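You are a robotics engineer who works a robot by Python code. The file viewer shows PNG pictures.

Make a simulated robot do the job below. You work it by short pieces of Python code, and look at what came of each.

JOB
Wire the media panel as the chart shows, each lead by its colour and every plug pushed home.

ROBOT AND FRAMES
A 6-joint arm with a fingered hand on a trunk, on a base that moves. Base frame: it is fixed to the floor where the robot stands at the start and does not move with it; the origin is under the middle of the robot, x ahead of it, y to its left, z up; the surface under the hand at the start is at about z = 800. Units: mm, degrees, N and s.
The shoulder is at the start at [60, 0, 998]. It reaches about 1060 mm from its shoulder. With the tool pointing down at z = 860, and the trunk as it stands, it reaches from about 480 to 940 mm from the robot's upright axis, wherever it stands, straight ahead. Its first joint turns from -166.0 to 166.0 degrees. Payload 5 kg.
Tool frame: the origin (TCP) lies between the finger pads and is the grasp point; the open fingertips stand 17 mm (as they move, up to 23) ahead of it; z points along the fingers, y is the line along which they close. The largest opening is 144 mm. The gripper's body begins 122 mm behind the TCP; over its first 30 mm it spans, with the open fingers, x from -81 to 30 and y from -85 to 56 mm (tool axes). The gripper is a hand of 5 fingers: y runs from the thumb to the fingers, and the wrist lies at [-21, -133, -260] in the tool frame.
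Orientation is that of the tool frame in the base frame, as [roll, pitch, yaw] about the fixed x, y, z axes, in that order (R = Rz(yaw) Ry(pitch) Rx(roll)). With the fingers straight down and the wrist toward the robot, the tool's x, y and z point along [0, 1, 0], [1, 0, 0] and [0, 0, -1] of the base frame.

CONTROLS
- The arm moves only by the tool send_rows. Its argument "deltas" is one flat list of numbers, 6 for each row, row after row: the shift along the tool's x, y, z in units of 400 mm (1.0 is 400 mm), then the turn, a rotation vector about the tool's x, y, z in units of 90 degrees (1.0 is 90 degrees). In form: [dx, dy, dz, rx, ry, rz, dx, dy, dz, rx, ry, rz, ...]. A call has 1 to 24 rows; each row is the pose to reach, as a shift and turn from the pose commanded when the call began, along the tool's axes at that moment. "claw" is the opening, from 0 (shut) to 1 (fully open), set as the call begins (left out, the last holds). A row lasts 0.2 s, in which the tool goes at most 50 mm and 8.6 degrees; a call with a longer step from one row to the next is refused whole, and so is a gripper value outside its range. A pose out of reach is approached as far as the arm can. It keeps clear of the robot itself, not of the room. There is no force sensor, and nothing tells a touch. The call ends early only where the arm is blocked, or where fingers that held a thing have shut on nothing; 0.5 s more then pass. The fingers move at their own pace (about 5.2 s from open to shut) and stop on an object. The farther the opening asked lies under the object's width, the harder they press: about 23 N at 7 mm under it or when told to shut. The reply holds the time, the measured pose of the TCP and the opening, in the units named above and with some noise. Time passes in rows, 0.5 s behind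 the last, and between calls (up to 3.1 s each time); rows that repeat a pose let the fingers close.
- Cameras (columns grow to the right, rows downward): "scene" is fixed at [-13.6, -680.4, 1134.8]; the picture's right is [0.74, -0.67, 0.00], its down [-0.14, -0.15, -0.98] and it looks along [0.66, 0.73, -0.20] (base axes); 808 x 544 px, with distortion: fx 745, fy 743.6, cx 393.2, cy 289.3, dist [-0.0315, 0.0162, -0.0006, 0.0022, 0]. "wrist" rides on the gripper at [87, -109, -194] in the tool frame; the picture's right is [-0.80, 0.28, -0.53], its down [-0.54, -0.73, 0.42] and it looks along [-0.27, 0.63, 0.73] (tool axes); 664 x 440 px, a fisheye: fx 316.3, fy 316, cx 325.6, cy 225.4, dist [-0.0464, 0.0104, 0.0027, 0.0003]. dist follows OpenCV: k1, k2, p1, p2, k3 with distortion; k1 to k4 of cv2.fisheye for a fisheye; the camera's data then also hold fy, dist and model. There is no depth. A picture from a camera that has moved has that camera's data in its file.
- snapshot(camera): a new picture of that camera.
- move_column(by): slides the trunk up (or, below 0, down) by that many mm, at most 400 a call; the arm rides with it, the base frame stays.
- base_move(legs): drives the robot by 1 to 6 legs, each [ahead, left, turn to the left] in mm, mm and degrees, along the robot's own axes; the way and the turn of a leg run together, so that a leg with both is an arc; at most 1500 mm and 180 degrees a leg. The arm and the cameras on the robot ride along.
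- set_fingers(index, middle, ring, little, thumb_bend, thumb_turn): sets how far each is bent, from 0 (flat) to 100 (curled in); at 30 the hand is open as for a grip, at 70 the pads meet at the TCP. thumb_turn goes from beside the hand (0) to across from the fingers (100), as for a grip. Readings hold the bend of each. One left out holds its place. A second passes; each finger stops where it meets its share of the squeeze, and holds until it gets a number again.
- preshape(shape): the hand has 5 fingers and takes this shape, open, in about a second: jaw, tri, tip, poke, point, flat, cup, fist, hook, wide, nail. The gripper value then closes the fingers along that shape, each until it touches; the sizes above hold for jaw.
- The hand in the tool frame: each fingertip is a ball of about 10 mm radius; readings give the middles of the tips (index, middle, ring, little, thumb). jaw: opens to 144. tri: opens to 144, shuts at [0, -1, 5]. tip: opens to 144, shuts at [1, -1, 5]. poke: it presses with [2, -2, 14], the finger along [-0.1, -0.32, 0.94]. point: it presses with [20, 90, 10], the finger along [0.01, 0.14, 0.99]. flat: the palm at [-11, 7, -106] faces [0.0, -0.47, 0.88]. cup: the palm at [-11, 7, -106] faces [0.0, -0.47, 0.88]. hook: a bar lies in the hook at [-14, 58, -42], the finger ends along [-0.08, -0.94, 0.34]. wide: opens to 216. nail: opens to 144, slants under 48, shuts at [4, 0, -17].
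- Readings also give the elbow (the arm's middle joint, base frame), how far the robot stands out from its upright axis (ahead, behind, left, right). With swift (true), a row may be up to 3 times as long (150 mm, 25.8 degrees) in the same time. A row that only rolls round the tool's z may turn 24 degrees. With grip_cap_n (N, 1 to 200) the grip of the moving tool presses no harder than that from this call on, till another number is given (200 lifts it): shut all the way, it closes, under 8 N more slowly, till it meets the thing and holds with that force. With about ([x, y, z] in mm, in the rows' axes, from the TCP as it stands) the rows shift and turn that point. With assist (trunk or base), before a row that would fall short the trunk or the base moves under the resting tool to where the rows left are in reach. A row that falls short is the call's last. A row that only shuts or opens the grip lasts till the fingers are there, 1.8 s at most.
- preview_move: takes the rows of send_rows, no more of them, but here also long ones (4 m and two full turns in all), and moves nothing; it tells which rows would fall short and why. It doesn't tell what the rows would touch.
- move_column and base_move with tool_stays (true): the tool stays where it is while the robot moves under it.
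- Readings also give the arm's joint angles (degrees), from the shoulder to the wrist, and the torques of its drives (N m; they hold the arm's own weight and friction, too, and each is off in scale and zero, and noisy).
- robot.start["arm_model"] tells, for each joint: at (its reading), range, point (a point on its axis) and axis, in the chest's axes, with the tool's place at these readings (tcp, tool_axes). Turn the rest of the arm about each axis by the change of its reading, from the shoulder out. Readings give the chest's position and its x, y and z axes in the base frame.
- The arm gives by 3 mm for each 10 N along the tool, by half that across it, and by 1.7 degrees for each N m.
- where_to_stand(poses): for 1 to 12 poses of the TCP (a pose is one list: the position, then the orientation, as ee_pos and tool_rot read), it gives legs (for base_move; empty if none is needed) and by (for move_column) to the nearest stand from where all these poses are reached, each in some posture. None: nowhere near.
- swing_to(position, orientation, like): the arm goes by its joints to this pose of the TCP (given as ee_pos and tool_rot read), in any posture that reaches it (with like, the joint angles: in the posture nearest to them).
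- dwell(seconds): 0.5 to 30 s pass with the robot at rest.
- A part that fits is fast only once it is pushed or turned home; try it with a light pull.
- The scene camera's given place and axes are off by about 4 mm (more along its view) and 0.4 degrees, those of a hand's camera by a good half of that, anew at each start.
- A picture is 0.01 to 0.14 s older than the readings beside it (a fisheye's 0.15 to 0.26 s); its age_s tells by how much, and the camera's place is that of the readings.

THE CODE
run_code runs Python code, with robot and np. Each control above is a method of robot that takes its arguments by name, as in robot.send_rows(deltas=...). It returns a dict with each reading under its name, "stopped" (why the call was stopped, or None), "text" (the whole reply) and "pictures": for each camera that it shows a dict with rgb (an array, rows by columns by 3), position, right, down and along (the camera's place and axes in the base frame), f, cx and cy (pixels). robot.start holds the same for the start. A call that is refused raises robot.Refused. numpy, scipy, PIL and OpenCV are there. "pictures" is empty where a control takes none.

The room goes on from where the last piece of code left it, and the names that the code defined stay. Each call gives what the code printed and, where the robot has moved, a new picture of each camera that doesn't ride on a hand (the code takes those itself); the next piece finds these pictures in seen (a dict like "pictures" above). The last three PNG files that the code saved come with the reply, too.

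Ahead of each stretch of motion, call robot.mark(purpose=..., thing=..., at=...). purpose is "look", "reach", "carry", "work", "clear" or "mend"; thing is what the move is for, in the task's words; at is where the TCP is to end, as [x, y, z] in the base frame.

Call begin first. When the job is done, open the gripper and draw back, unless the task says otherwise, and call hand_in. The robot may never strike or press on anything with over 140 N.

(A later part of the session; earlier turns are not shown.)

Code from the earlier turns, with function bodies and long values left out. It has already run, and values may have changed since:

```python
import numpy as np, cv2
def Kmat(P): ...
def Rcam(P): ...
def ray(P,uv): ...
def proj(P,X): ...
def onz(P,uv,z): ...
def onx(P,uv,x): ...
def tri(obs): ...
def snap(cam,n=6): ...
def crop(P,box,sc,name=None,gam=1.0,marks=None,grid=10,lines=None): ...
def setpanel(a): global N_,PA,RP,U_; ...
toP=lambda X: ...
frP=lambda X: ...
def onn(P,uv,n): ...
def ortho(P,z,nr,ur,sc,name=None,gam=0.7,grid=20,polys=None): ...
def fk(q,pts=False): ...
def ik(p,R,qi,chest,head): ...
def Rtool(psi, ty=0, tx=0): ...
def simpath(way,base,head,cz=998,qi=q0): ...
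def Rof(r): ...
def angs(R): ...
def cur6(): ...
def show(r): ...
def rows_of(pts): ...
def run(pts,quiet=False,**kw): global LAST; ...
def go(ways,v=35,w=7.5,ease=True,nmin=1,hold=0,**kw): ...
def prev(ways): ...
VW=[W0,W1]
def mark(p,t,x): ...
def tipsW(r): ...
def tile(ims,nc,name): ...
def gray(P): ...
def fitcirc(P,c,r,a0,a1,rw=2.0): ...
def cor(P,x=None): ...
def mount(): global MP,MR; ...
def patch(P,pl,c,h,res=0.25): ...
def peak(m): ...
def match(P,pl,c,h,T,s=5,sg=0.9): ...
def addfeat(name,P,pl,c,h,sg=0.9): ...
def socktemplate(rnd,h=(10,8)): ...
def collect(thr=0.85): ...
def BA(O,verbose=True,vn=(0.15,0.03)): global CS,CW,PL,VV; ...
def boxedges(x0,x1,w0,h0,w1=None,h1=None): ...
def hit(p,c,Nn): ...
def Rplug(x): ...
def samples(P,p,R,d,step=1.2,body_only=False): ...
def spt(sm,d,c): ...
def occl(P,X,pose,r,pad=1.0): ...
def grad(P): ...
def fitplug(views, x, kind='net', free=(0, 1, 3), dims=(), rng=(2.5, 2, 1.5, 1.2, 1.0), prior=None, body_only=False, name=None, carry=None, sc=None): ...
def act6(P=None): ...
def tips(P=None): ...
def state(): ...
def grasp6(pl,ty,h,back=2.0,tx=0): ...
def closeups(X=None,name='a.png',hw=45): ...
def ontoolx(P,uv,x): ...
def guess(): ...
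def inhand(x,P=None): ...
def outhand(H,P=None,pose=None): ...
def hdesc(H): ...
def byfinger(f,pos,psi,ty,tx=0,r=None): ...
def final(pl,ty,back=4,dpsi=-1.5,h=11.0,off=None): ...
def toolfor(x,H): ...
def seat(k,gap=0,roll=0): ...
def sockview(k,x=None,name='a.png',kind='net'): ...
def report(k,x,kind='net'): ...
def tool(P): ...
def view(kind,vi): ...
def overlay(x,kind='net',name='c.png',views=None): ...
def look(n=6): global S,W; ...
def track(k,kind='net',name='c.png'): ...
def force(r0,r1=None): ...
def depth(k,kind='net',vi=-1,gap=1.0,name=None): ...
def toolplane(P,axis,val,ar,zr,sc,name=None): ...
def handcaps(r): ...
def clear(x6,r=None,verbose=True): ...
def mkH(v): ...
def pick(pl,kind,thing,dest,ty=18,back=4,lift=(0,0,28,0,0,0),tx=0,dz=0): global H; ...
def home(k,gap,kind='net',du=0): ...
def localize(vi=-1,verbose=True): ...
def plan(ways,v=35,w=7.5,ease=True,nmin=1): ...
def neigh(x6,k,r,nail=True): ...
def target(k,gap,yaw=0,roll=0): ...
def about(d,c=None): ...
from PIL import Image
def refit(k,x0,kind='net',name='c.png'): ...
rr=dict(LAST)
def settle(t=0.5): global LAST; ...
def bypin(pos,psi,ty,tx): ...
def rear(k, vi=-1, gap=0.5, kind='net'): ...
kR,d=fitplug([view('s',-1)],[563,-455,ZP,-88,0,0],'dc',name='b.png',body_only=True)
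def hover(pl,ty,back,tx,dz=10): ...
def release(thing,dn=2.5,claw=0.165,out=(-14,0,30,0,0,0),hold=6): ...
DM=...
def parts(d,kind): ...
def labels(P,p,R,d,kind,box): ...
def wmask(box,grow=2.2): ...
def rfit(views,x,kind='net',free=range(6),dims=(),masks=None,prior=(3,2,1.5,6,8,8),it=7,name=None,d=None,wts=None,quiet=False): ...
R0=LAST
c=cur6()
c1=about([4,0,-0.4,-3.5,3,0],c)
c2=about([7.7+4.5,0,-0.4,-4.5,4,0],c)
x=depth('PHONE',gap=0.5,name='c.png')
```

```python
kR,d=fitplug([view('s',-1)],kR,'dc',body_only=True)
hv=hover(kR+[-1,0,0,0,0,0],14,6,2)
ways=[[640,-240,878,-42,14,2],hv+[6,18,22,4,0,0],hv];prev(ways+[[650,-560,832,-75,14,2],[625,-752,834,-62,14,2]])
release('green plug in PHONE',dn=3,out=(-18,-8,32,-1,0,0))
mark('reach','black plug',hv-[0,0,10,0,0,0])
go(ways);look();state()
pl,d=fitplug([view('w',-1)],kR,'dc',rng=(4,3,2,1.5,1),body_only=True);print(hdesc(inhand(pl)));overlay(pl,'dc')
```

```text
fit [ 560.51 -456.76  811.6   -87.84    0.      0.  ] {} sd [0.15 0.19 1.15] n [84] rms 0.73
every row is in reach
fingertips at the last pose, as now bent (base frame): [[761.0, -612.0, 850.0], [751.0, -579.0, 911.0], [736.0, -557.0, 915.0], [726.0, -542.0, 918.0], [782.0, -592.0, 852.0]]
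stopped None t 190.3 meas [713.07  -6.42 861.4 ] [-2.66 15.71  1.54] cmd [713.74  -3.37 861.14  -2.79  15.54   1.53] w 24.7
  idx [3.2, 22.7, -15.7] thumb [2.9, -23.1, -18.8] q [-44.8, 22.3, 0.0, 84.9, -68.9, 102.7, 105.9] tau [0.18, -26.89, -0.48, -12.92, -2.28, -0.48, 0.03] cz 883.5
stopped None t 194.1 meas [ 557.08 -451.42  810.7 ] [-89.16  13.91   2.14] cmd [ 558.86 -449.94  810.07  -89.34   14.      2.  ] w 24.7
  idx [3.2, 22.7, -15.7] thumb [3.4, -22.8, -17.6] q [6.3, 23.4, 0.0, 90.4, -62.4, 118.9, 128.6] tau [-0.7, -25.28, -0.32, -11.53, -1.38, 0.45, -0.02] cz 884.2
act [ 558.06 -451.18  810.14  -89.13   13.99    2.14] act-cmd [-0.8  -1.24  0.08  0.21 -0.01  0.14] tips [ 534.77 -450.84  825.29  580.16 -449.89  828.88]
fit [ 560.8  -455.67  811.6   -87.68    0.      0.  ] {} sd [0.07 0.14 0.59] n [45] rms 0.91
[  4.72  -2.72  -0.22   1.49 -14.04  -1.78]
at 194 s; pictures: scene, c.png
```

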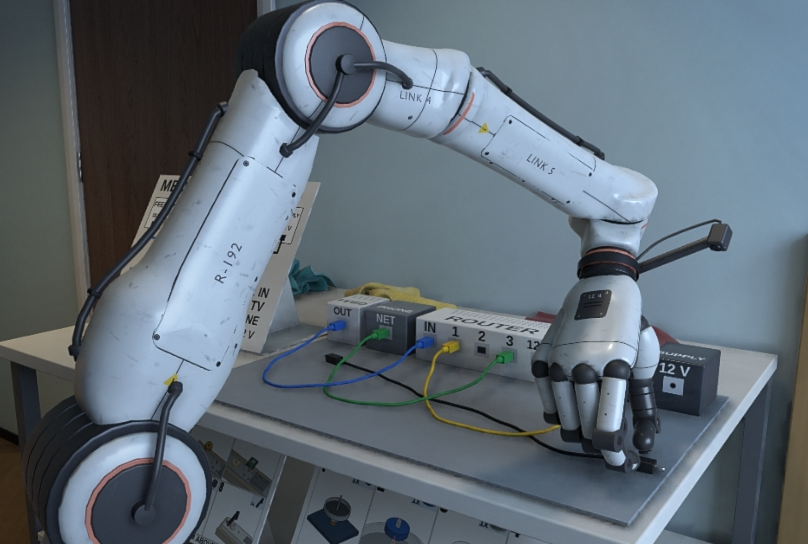

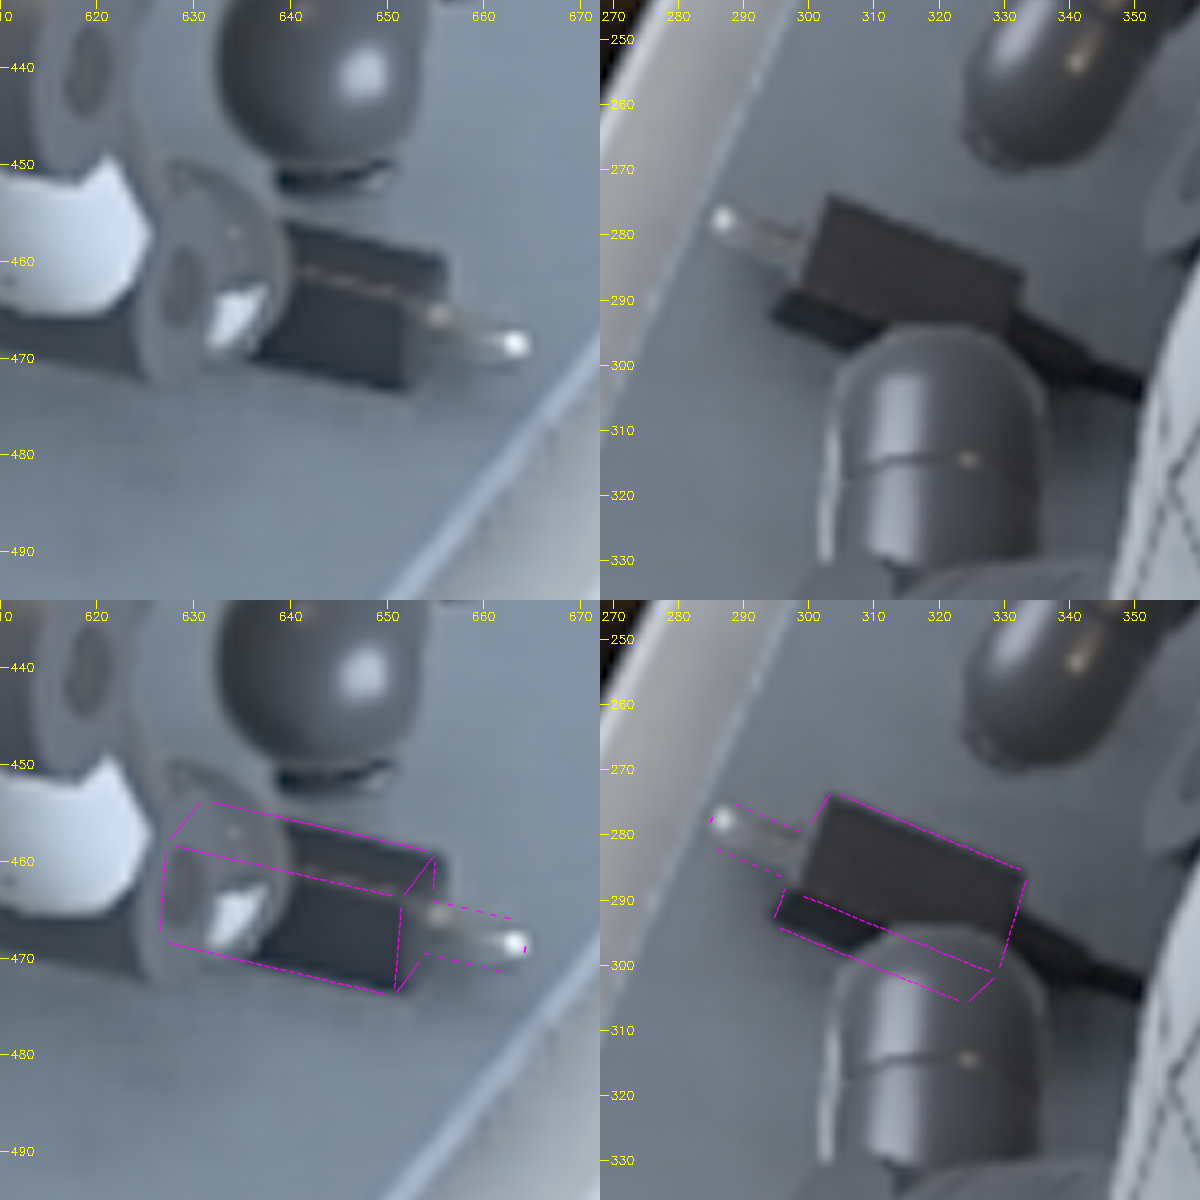

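```python
x=pick(pl,'dc','black plug to SUPPLY',seat('SUP'),ty=14,back=6,tx=2,lift=(12,-10,26,3,0,0))
x=refit('SUP',x,'dc',name='b.png');H=inhand(x)
go([[620,-510,828,-80,14,1],[645,-590,829,-74,14,1]],v=20,claw=0,grip_cap_n=16);look();state()
ortho(view('s',-1),810,(430,760),(-520,170),2.4,'a.png');
```

```text
grasp [ 560.32 -449.13  800.    -89.18   14.      2.  ]
stopped None t 197.0 meas [ 558.97 -451.21  799.8 ] [-89.18  14.01   2.04] cmd [ 560.32 -449.13  800.    -89.18   14.      2.  ] w 9.1
  idx [5.1, 14.5, -16.4] thumb [3.5, -17.3, -18.1] q [6.2, 24.2, 0.0, 90.6, -61.6, 117.6, 129.8] tau [0.19, -25.78, 0.16, -11.1, -1.31, 0.43, 0.1] cz 884.2
act [ 559.19 -450.7   801.75  -89.18   14.01    2.13] act-cmd [-1.14 -1.57  1.75  0.01  0.01  0.13] tips [ 544.07 -451.9   818.34  575.77 -449.48  820.79]
fit [ 560.28 -456.11  811.42  -88.97   -0.82    0.9 ] {} sd [0.33 0.15 0.55 1.73 1.87 1.61] n [34] rms 1.02
inhand [  7.6   -1.37  -8.03   0.18 -14.84  -1.19]
stopped None t 198.9 meas [ 571.39 -461.39  826.9 ] [-85.95  14.11   2.13] cmd [ 572.32 -459.13  826.    -86.18   14.      2.  ] w 9.0
  idx [5.1, 14.5, -16.4] thumb [3.5, -17.3, -18.1] q [6.3, 24.2, 0.0, 86.8, -65.3, 121.1, 123.7] tau [0.05, -26.74, 0.06, -11.21, -1.43, 0.1, 0.1] cz 884.2
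act [ 572.25 -461.61  826.02  -86.09   14.16    2.15] act-cmd [-0.07 -2.49  0.02  0.09  0.16  0.15] tips [ 557.22 -463.58  842.61  588.74 -459.45  845.06]
fit [ 573.69 -467.07  835.69  -88.03   -0.46    0.08] {} sd [0.26 0.13 0.47 1.05 1.29 1.58] n [38] rms 0.81
inhand [  7.73  -1.42  -7.98  -2.02 -14.53  -2.57]
fit [ 573.55 -466.83  835.69  -86.97   -0.46    0.08] {} sd [0.12 0.1  0.83] n [34] rms 0.9
fit [ 572.91 -466.73  834.41  -88.6    -3.35    0.6 ] {} sd [0.17 0.12 0.28 0.98 1.41 1.75] n [33, 7] rms 0.77
plug [ 572.91 -466.73  834.41  -88.6    -3.35    0.6 ] tip - socket [-173.26  -56.67   -6.69] centre - seat [-161.43  -33.32   -5.32]
inhand [  7.04  -0.62  -6.86  -2.75 -17.4   -2.22]
stopped None t 201.2 meas [ 645.99 -592.99  830.1 ] [-73.9   13.9    1.16] cmd [ 645. -590.  829.  -74.   14.    1.] w 8.0
  idx [4.3, 12.5, -16.0] thumb [3.8, -14.9, -18.7] q [13.5, 40.8, 0.0, 60.9, -74.4, 121.4, 102.1] tau [0.0, -33.84, -0.24, -12.32, -1.96, -0.61, 0.11] cz 884.2
act [ 646.25 -592.7   829.4   -73.92   13.93    1.19] act-cmd [ 1.25 -2.7   0.4   0.08 -0.07  0.19] tips [ 634.   -596.56  845.71  659.96 -587.9   848.77]
at 201 s; pictures: scene, c.png, b.png, a.png
```

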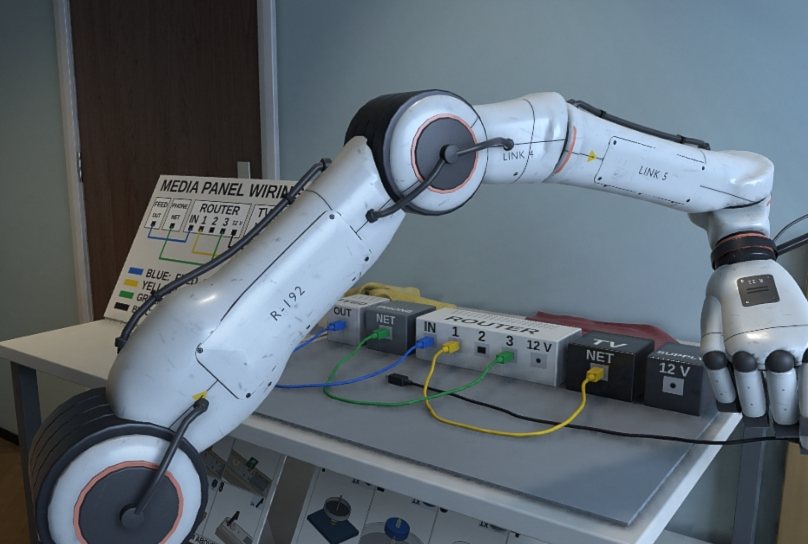

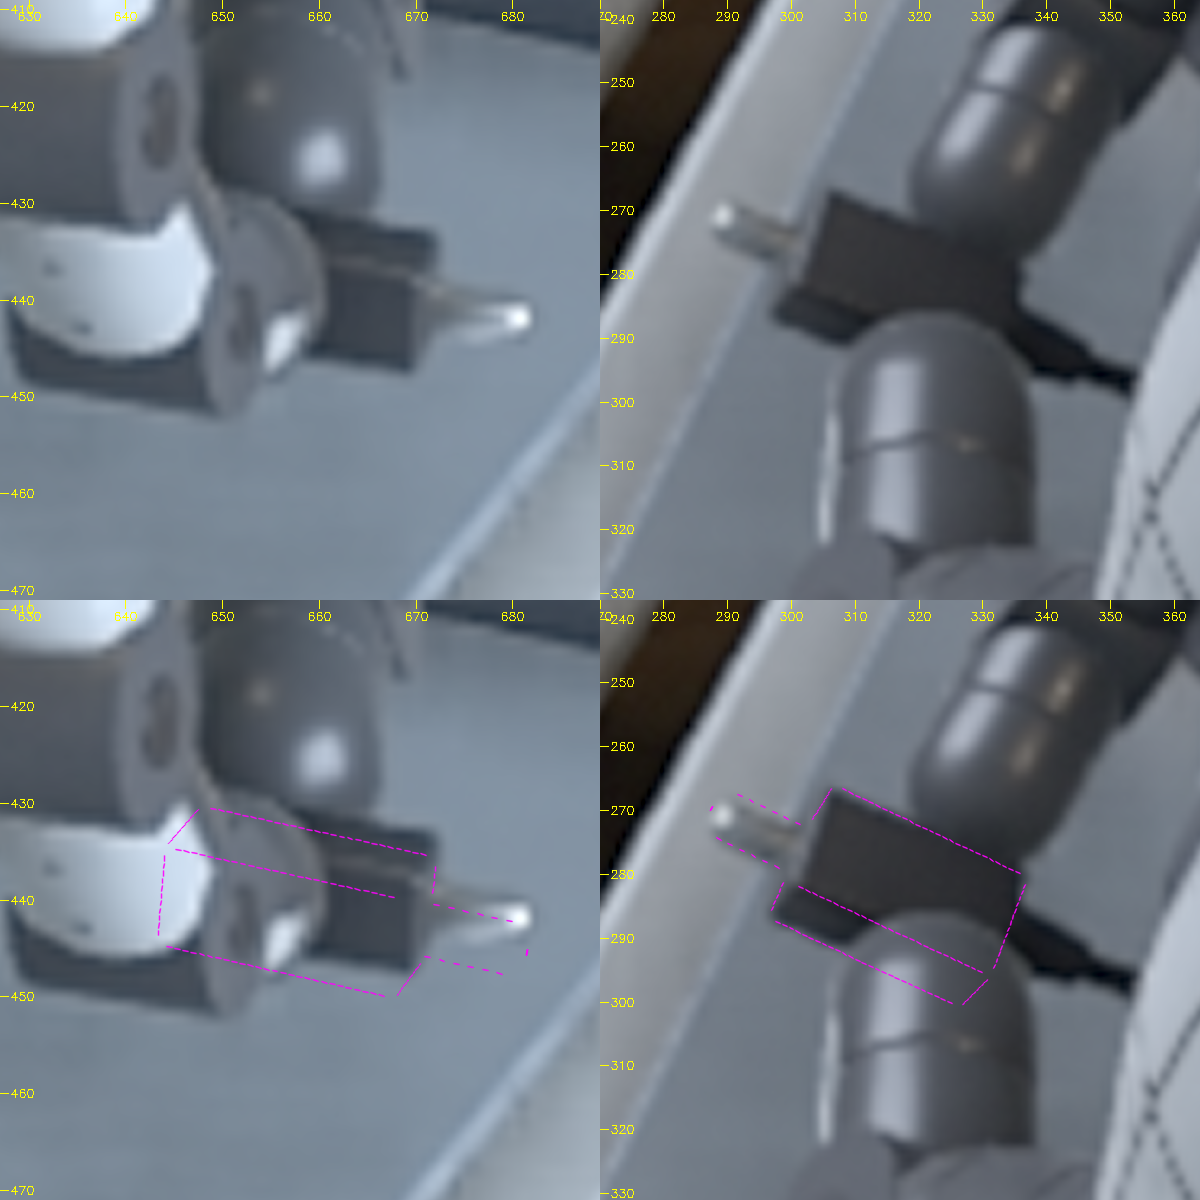

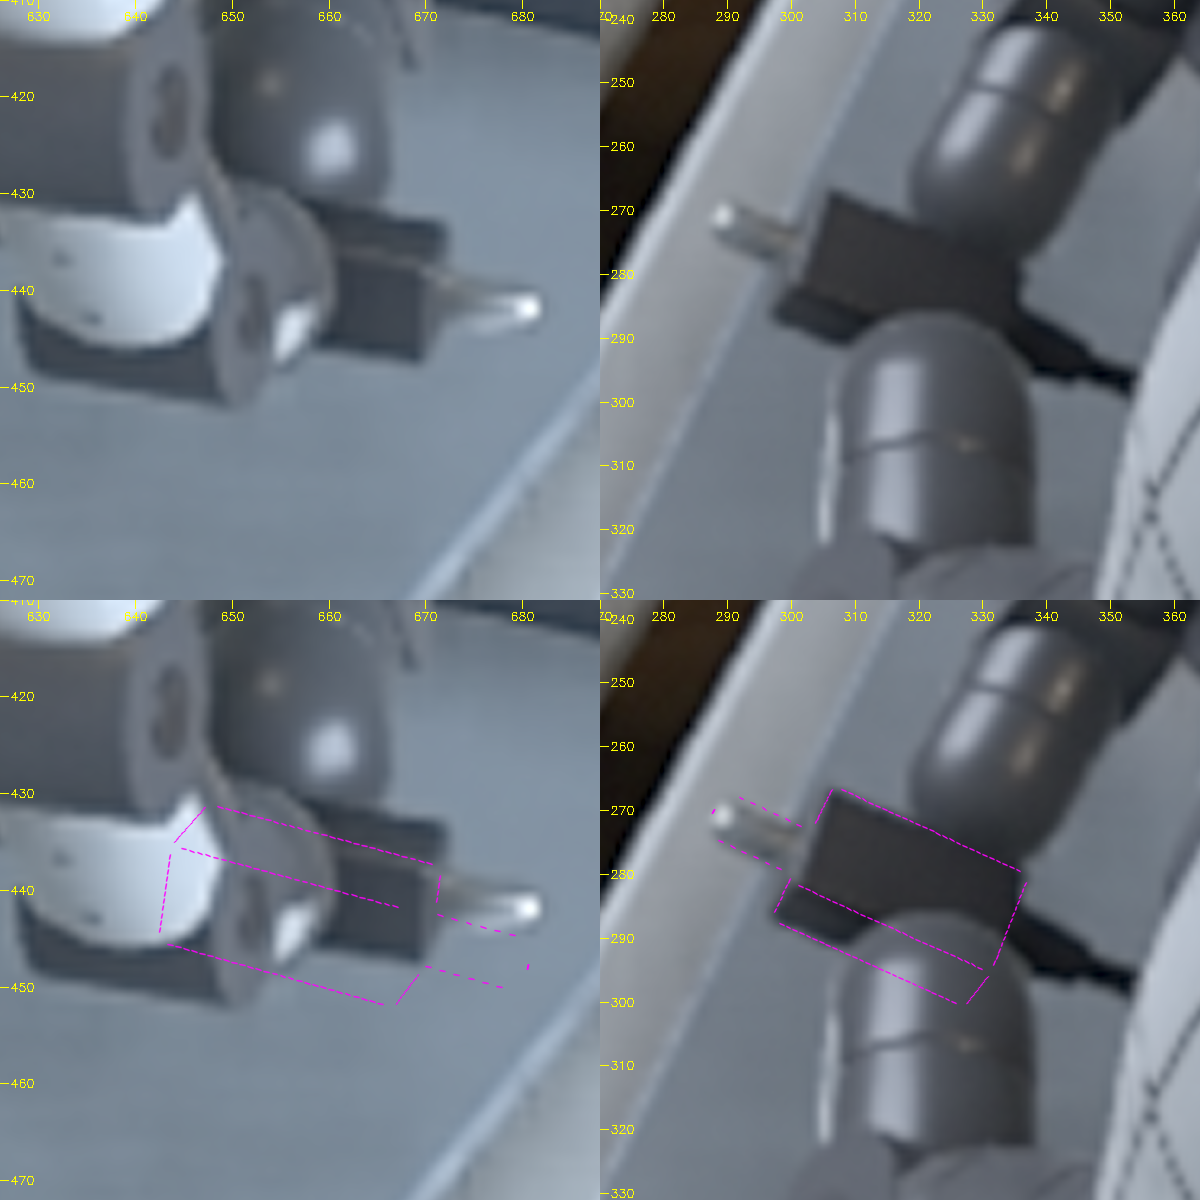

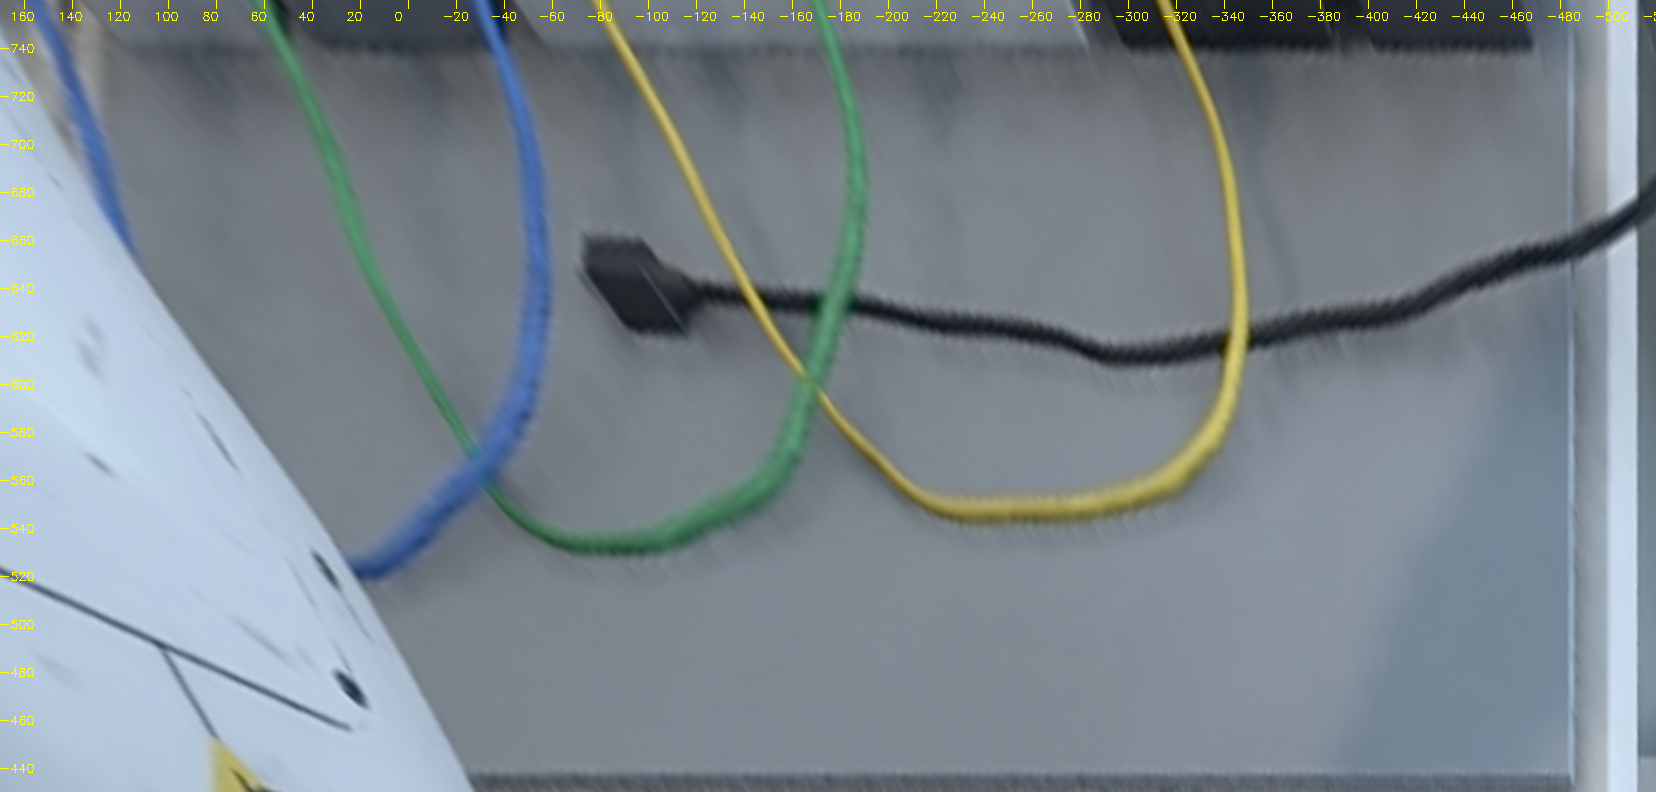

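```python
tile([crop(VW[-1],(0,0,664,440),1.25,None,0.6),crop(VW[47],(0,0,664,440),1.25,None,0.6),crop(VW[0],(0,0,664,440),1.25,None,0.6),crop(VW[48],(0,0,664,440),1.25,None,0.6)],2,'a.png')
```

```text
at 201 s; pictures: a.png
```

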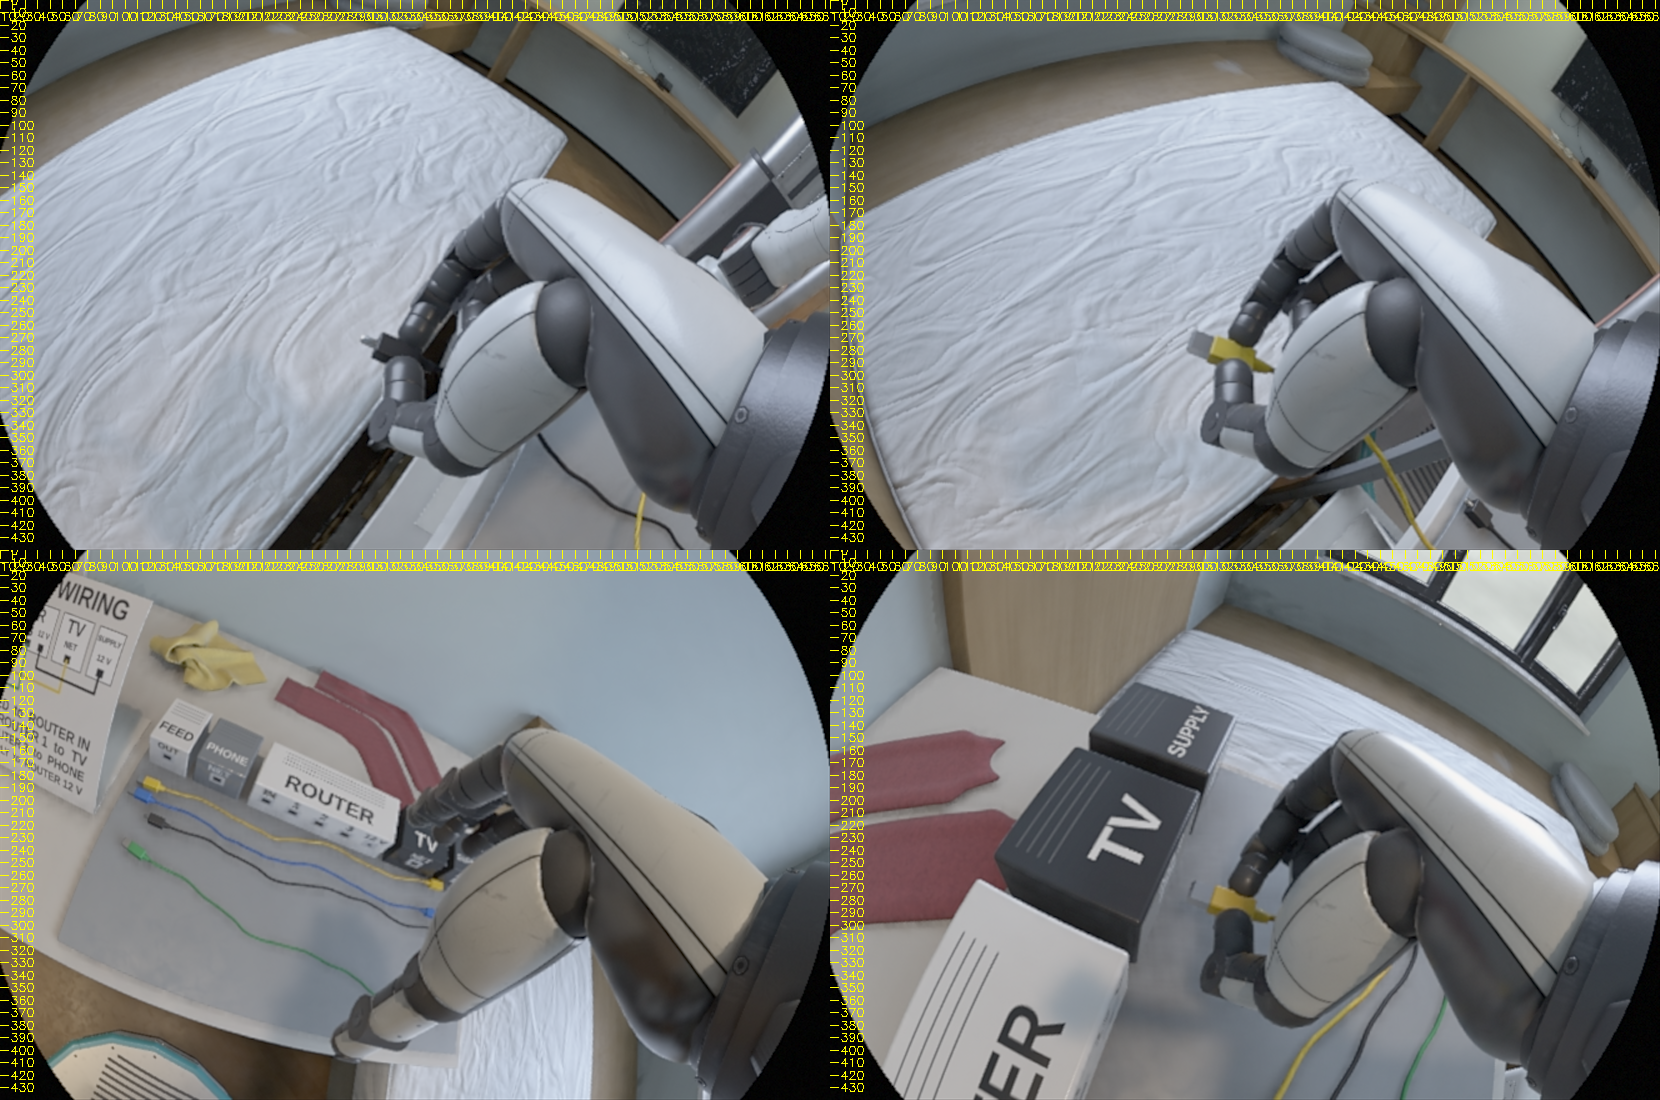

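```python
go([[638,-675,829,-71,14,1],[618,-752,829,-69,14,1]],v=20);look();state()
ortho(view('s',-1),810,(430,760),(-520,170),2.4,'a.png');closeups(name='b.png')
```

```text
stopped None t 204.3 meas [ 618.73 -753.36  829.3 ] [-69.    13.8    1.17] cmd [ 618. -752.  829.  -69.   14.    1.] w 8.0
  idx [4.3, 12.5, -16.0] thumb [3.8, -14.9, -18.7] q [25.8, 54.0, 0.0, 38.5, -76.9, 117.9, 84.8] tau [0.18, -36.54, 0.04, -13.38, -2.34, -1.08, 0.0] cz 882.9
act [ 618.15 -754.23  829.1   -69.19   13.77    1.14] act-cmd [ 0.15 -2.23  0.1  -0.19 -0.23  0.14] tips [ 606.29 -759.14  845.41  631.45 -748.37  848.46]
at 204 s; pictures: scene, a.png, b.png
```

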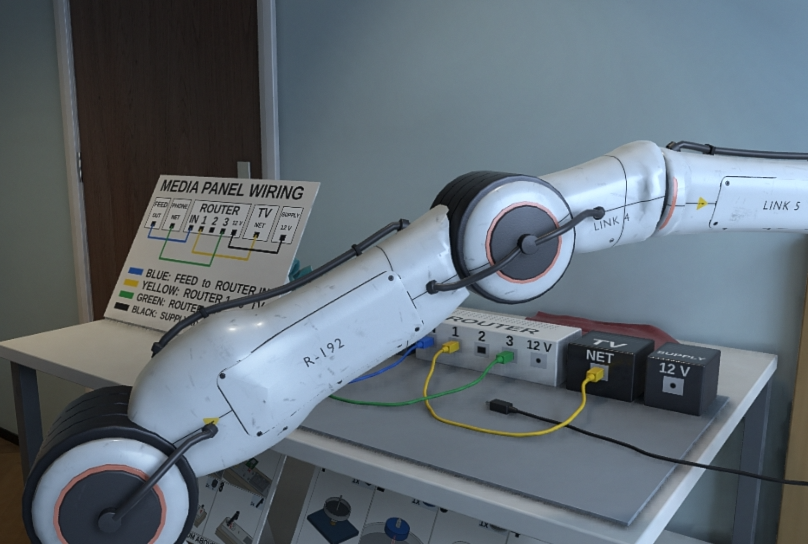

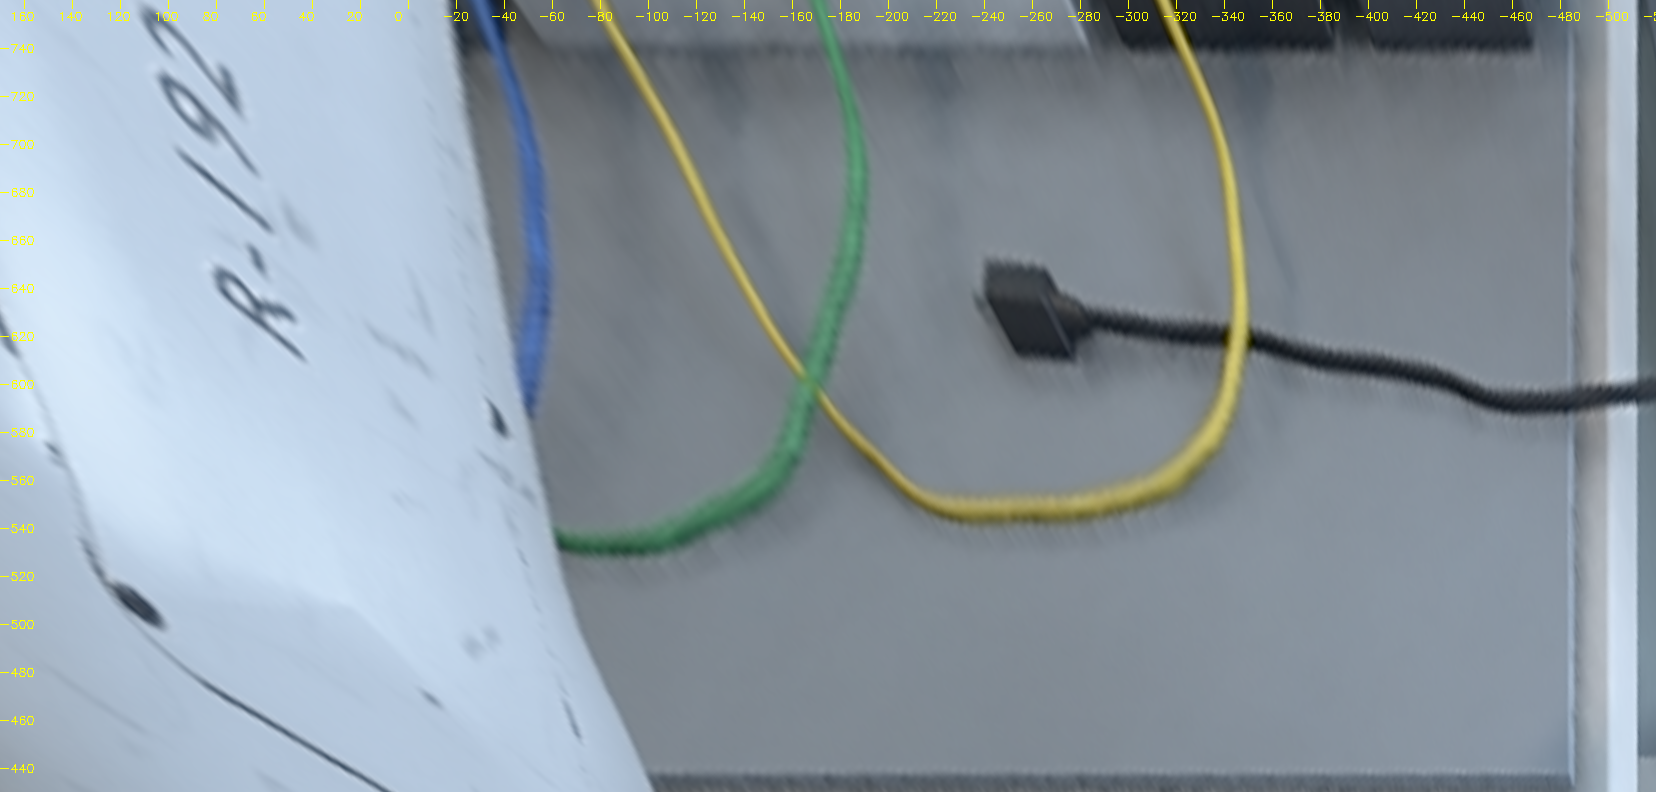

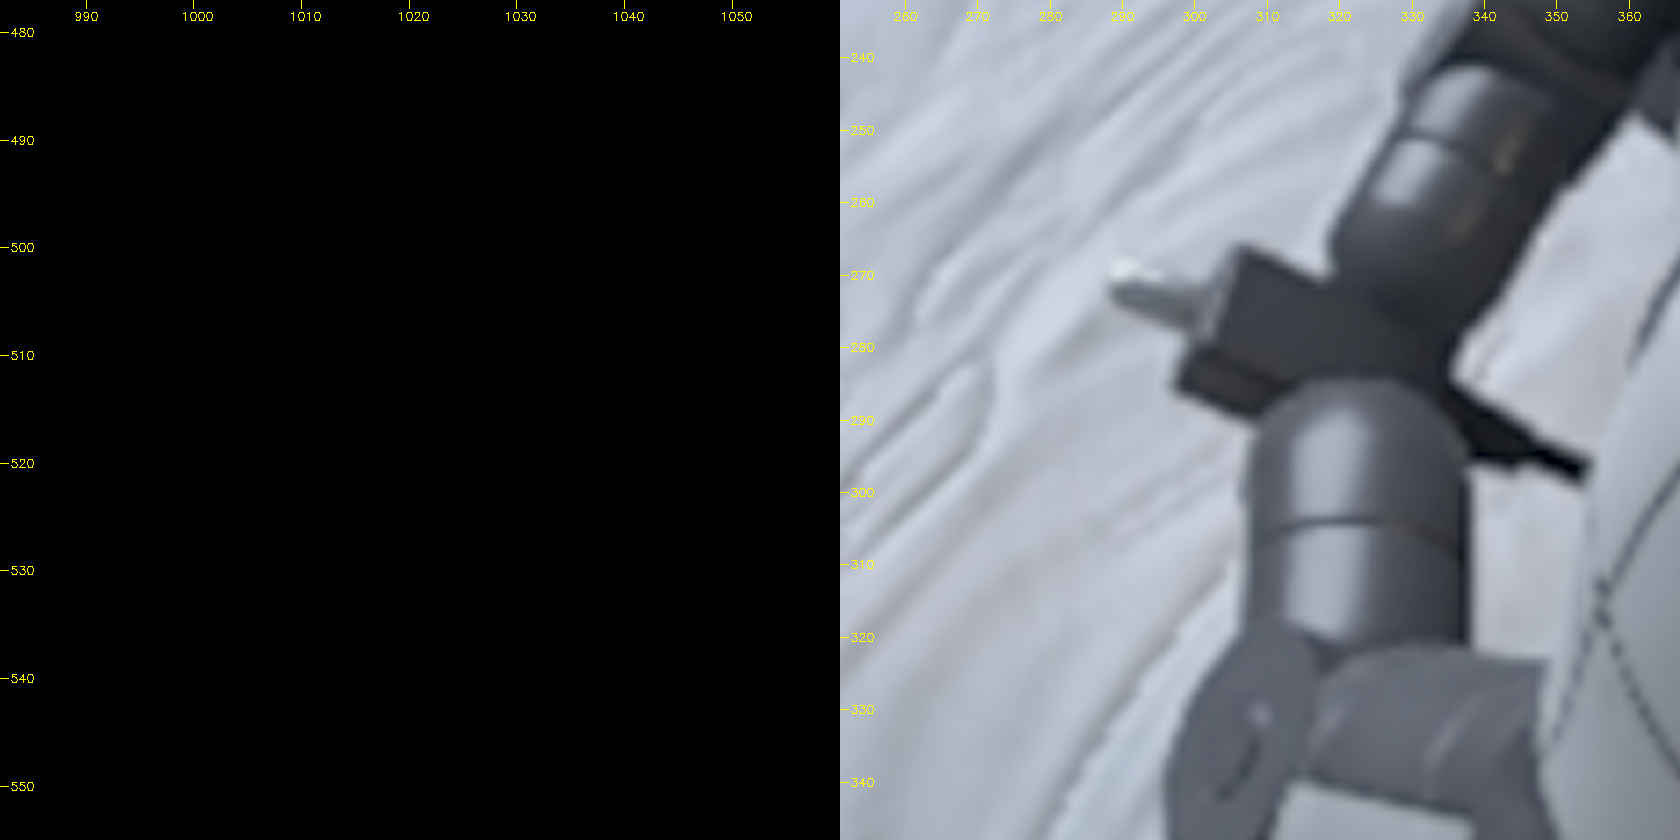

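```python
go([[655,-680,862,-50,13,1],[678,-580,866,-50,12,1],[672,-500,832,-63,11,1]],v=24);look(12);state()
ortho(view('s',-1),810,(430,760),(-560,-100),3,'a.png');closeups(name='b.png',hw=35)
```

```text
stopped None t 208.2 meas [ 672.78 -500.98  832.5 ] [-62.72  10.8    0.88] cmd [ 672. -500.  832.  -63.   11.    1.] w 7.9
  idx [4.0, 14.2, -15.0] thumb [3.3, -16.2, -18.1] q [5.4, 35.2, 0.0, 69.0, -71.5, 118.1, 101.2] tau [0.1, -32.03, -0.3, -12.54, -1.89, -0.43, 0.06] cz 884.7
act [ 673.17 -501.92  831.91  -62.67   10.82    0.98] act-cmd [ 1.17 -1.92 -0.09  0.33 -0.18 -0.02] tips [ 660.83 -509.54  847.15  687.21 -494.48  850.58]
at 208 s; pictures: scene, a.png, b.png
```

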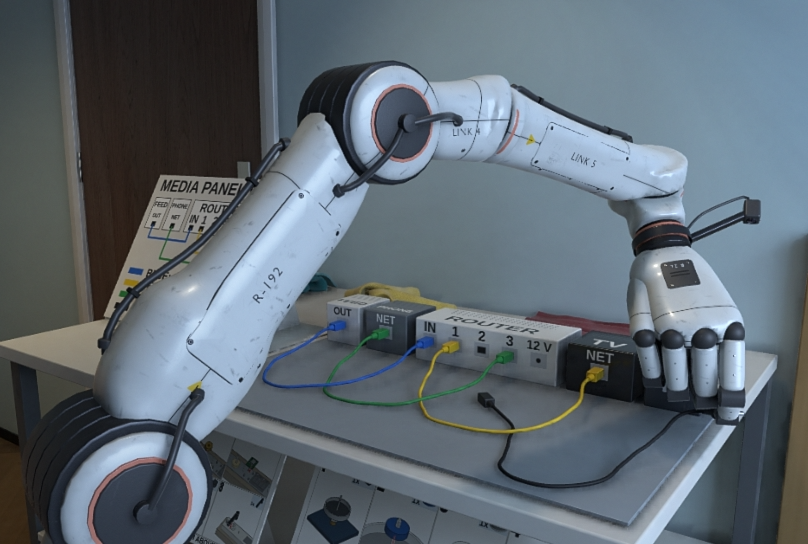

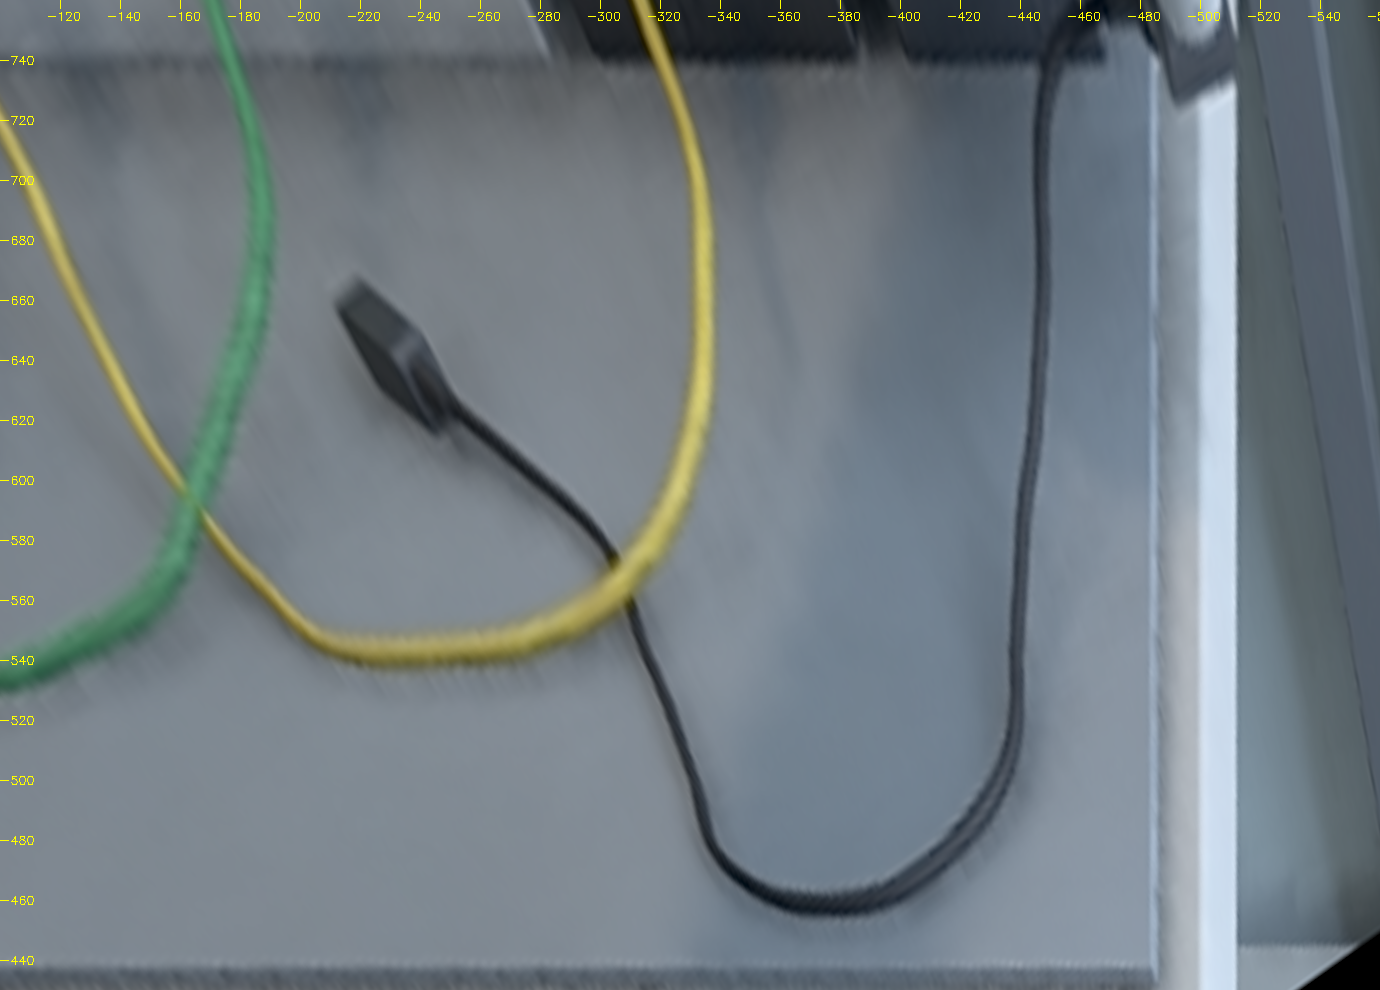

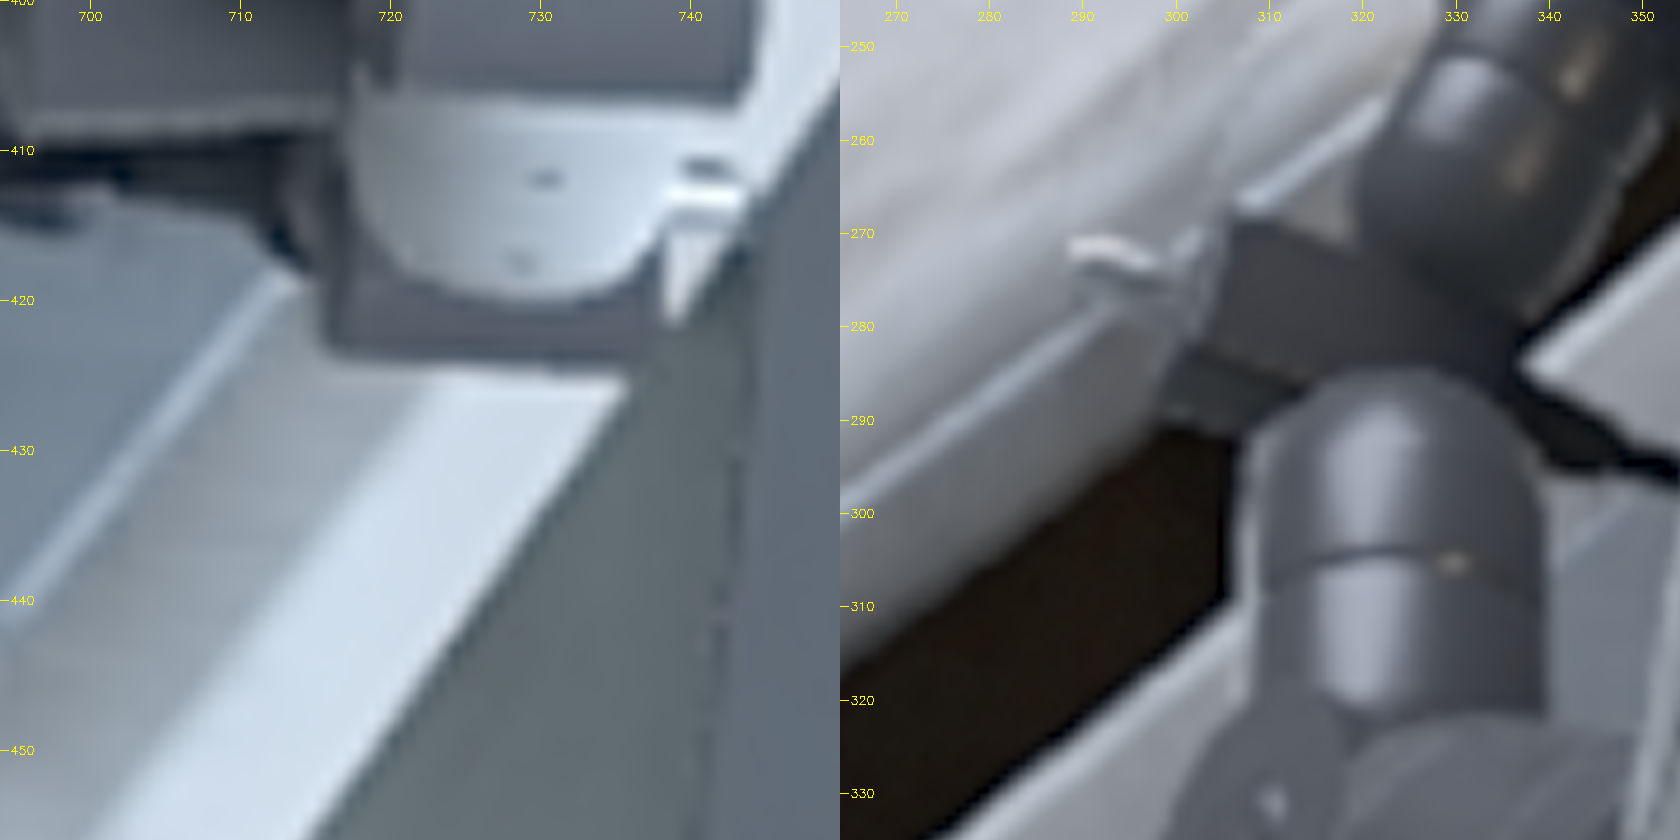

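```python
def ovl(x,kind,name='c.png',i=-1,hw=30):
    ims=[];raw=[]
    for P in(view('s',i),view('w',i)):
        p,R=frP(x[:3]),Rplug(x);c=np.round(proj(P,p)).astype(int);h=int(hw*P['f']/np.linalg.norm(p-P['position'])*1.15)+1;box=(*(c-h),*(c+h))
        lb=labels(P,p,R,DM[kind],kind,box).astype(int);lb=np.where(lb>=19,19,lb)
        if kind=='dc': lb=np.where((lb>=7)&(lb<19),7,lb)
        a=cv2.resize(np.asarray(P['rgb'],np.float32)[box[1]:box[3],box[0]:box[2]],(800,800),interpolation=cv2.INTER_CUBIC);a=(255*np.clip(a/255,0,1)**.55).astype('uint8')
        lb=cv2.resize(lb.astype('uint8'),(800,800),interpolation=cv2.INTER_NEAREST);e=(lb!=np.roll(lb,1,0))|(lb!=np.roll(lb,1,1));b=a.copy();b[e]=[255,0,255];raw.append(a[150:650]);ims.append(b[150:650])
    Image.fromarray(np.vstack([np.hstack(raw),np.hstack(ims)])).save(name)
Ps=view('s',-1);a=np.asarray(Ps['rgb'],float).mean(2)
for xx in (740,741,742): print(xx,np.round(a[407:420,xx]))
for xx in (696,698,702,704,706,708): print(xx,np.round(a[406:419,xx]))
x=outhand(mkH([7.6,-1.4,-9.3,2.5,-10,0]))
def scn(x):
    p,R=frP(x[:3]),Rplug(x);u=proj(Ps,p+np.array([[21,0,0],[-20,0,0]])@R.T);return u
for _ in range(2):
    x,d=fitplug([view('w',-1)],x,'dc',free=(0,1,3,5),prior=[2,2,1,4,1,3],body_only=True)
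    print(scn(x))
ovl(x,'dc')
```

```text
740 [105. 186. 205. 198. 112. 165. 242. 155. 136. 182. 187. 181. 143.]
741 [ 94. 174. 202. 199.  94. 144. 248. 166. 136. 181. 169. 126.  68.]
742 [ 86. 169. 201. 200. 115. 142. 250. 176. 135. 145.  83.  51.  36.]
696 [45. 47. 58. 50. 19.  8. 11. 28. 24. 30. 68. 84. 84.]
698 [50. 52. 68. 42. 10.  6. 11. 35. 34. 30. 61. 84. 84.]
702 [49. 53. 70. 42.  9.  6.  7. 34. 71. 73. 75. 78. 84.]
704 [48. 53. 66. 36. 12. 13. 15. 30. 65. 81. 81. 83. 86.]
706 [46. 53. 67. 34. 11. 15. 17. 22. 50. 83. 84. 85. 86.]
708 [44. 54. 60. 26.  9. 13. 17. 19. 39. 78. 86. 87. 87.]
fit [ 677.64 -505.21  842.49  -62.43    0.85    5.18] {} sd [0.21 0.14 1.37 2.37] n [27] rms 0.99
[[741.51 412.45]
 [702.51 411.11]]
fit [ 677.66 -505.18  842.49  -62.64    0.85    5.95] {} sd [0.19 0.14 1.3  1.84] n [28] rms 0.93
[[741.51 412.46]
 [702.47 411.08]]
at 208 s; pictures: c.png
```

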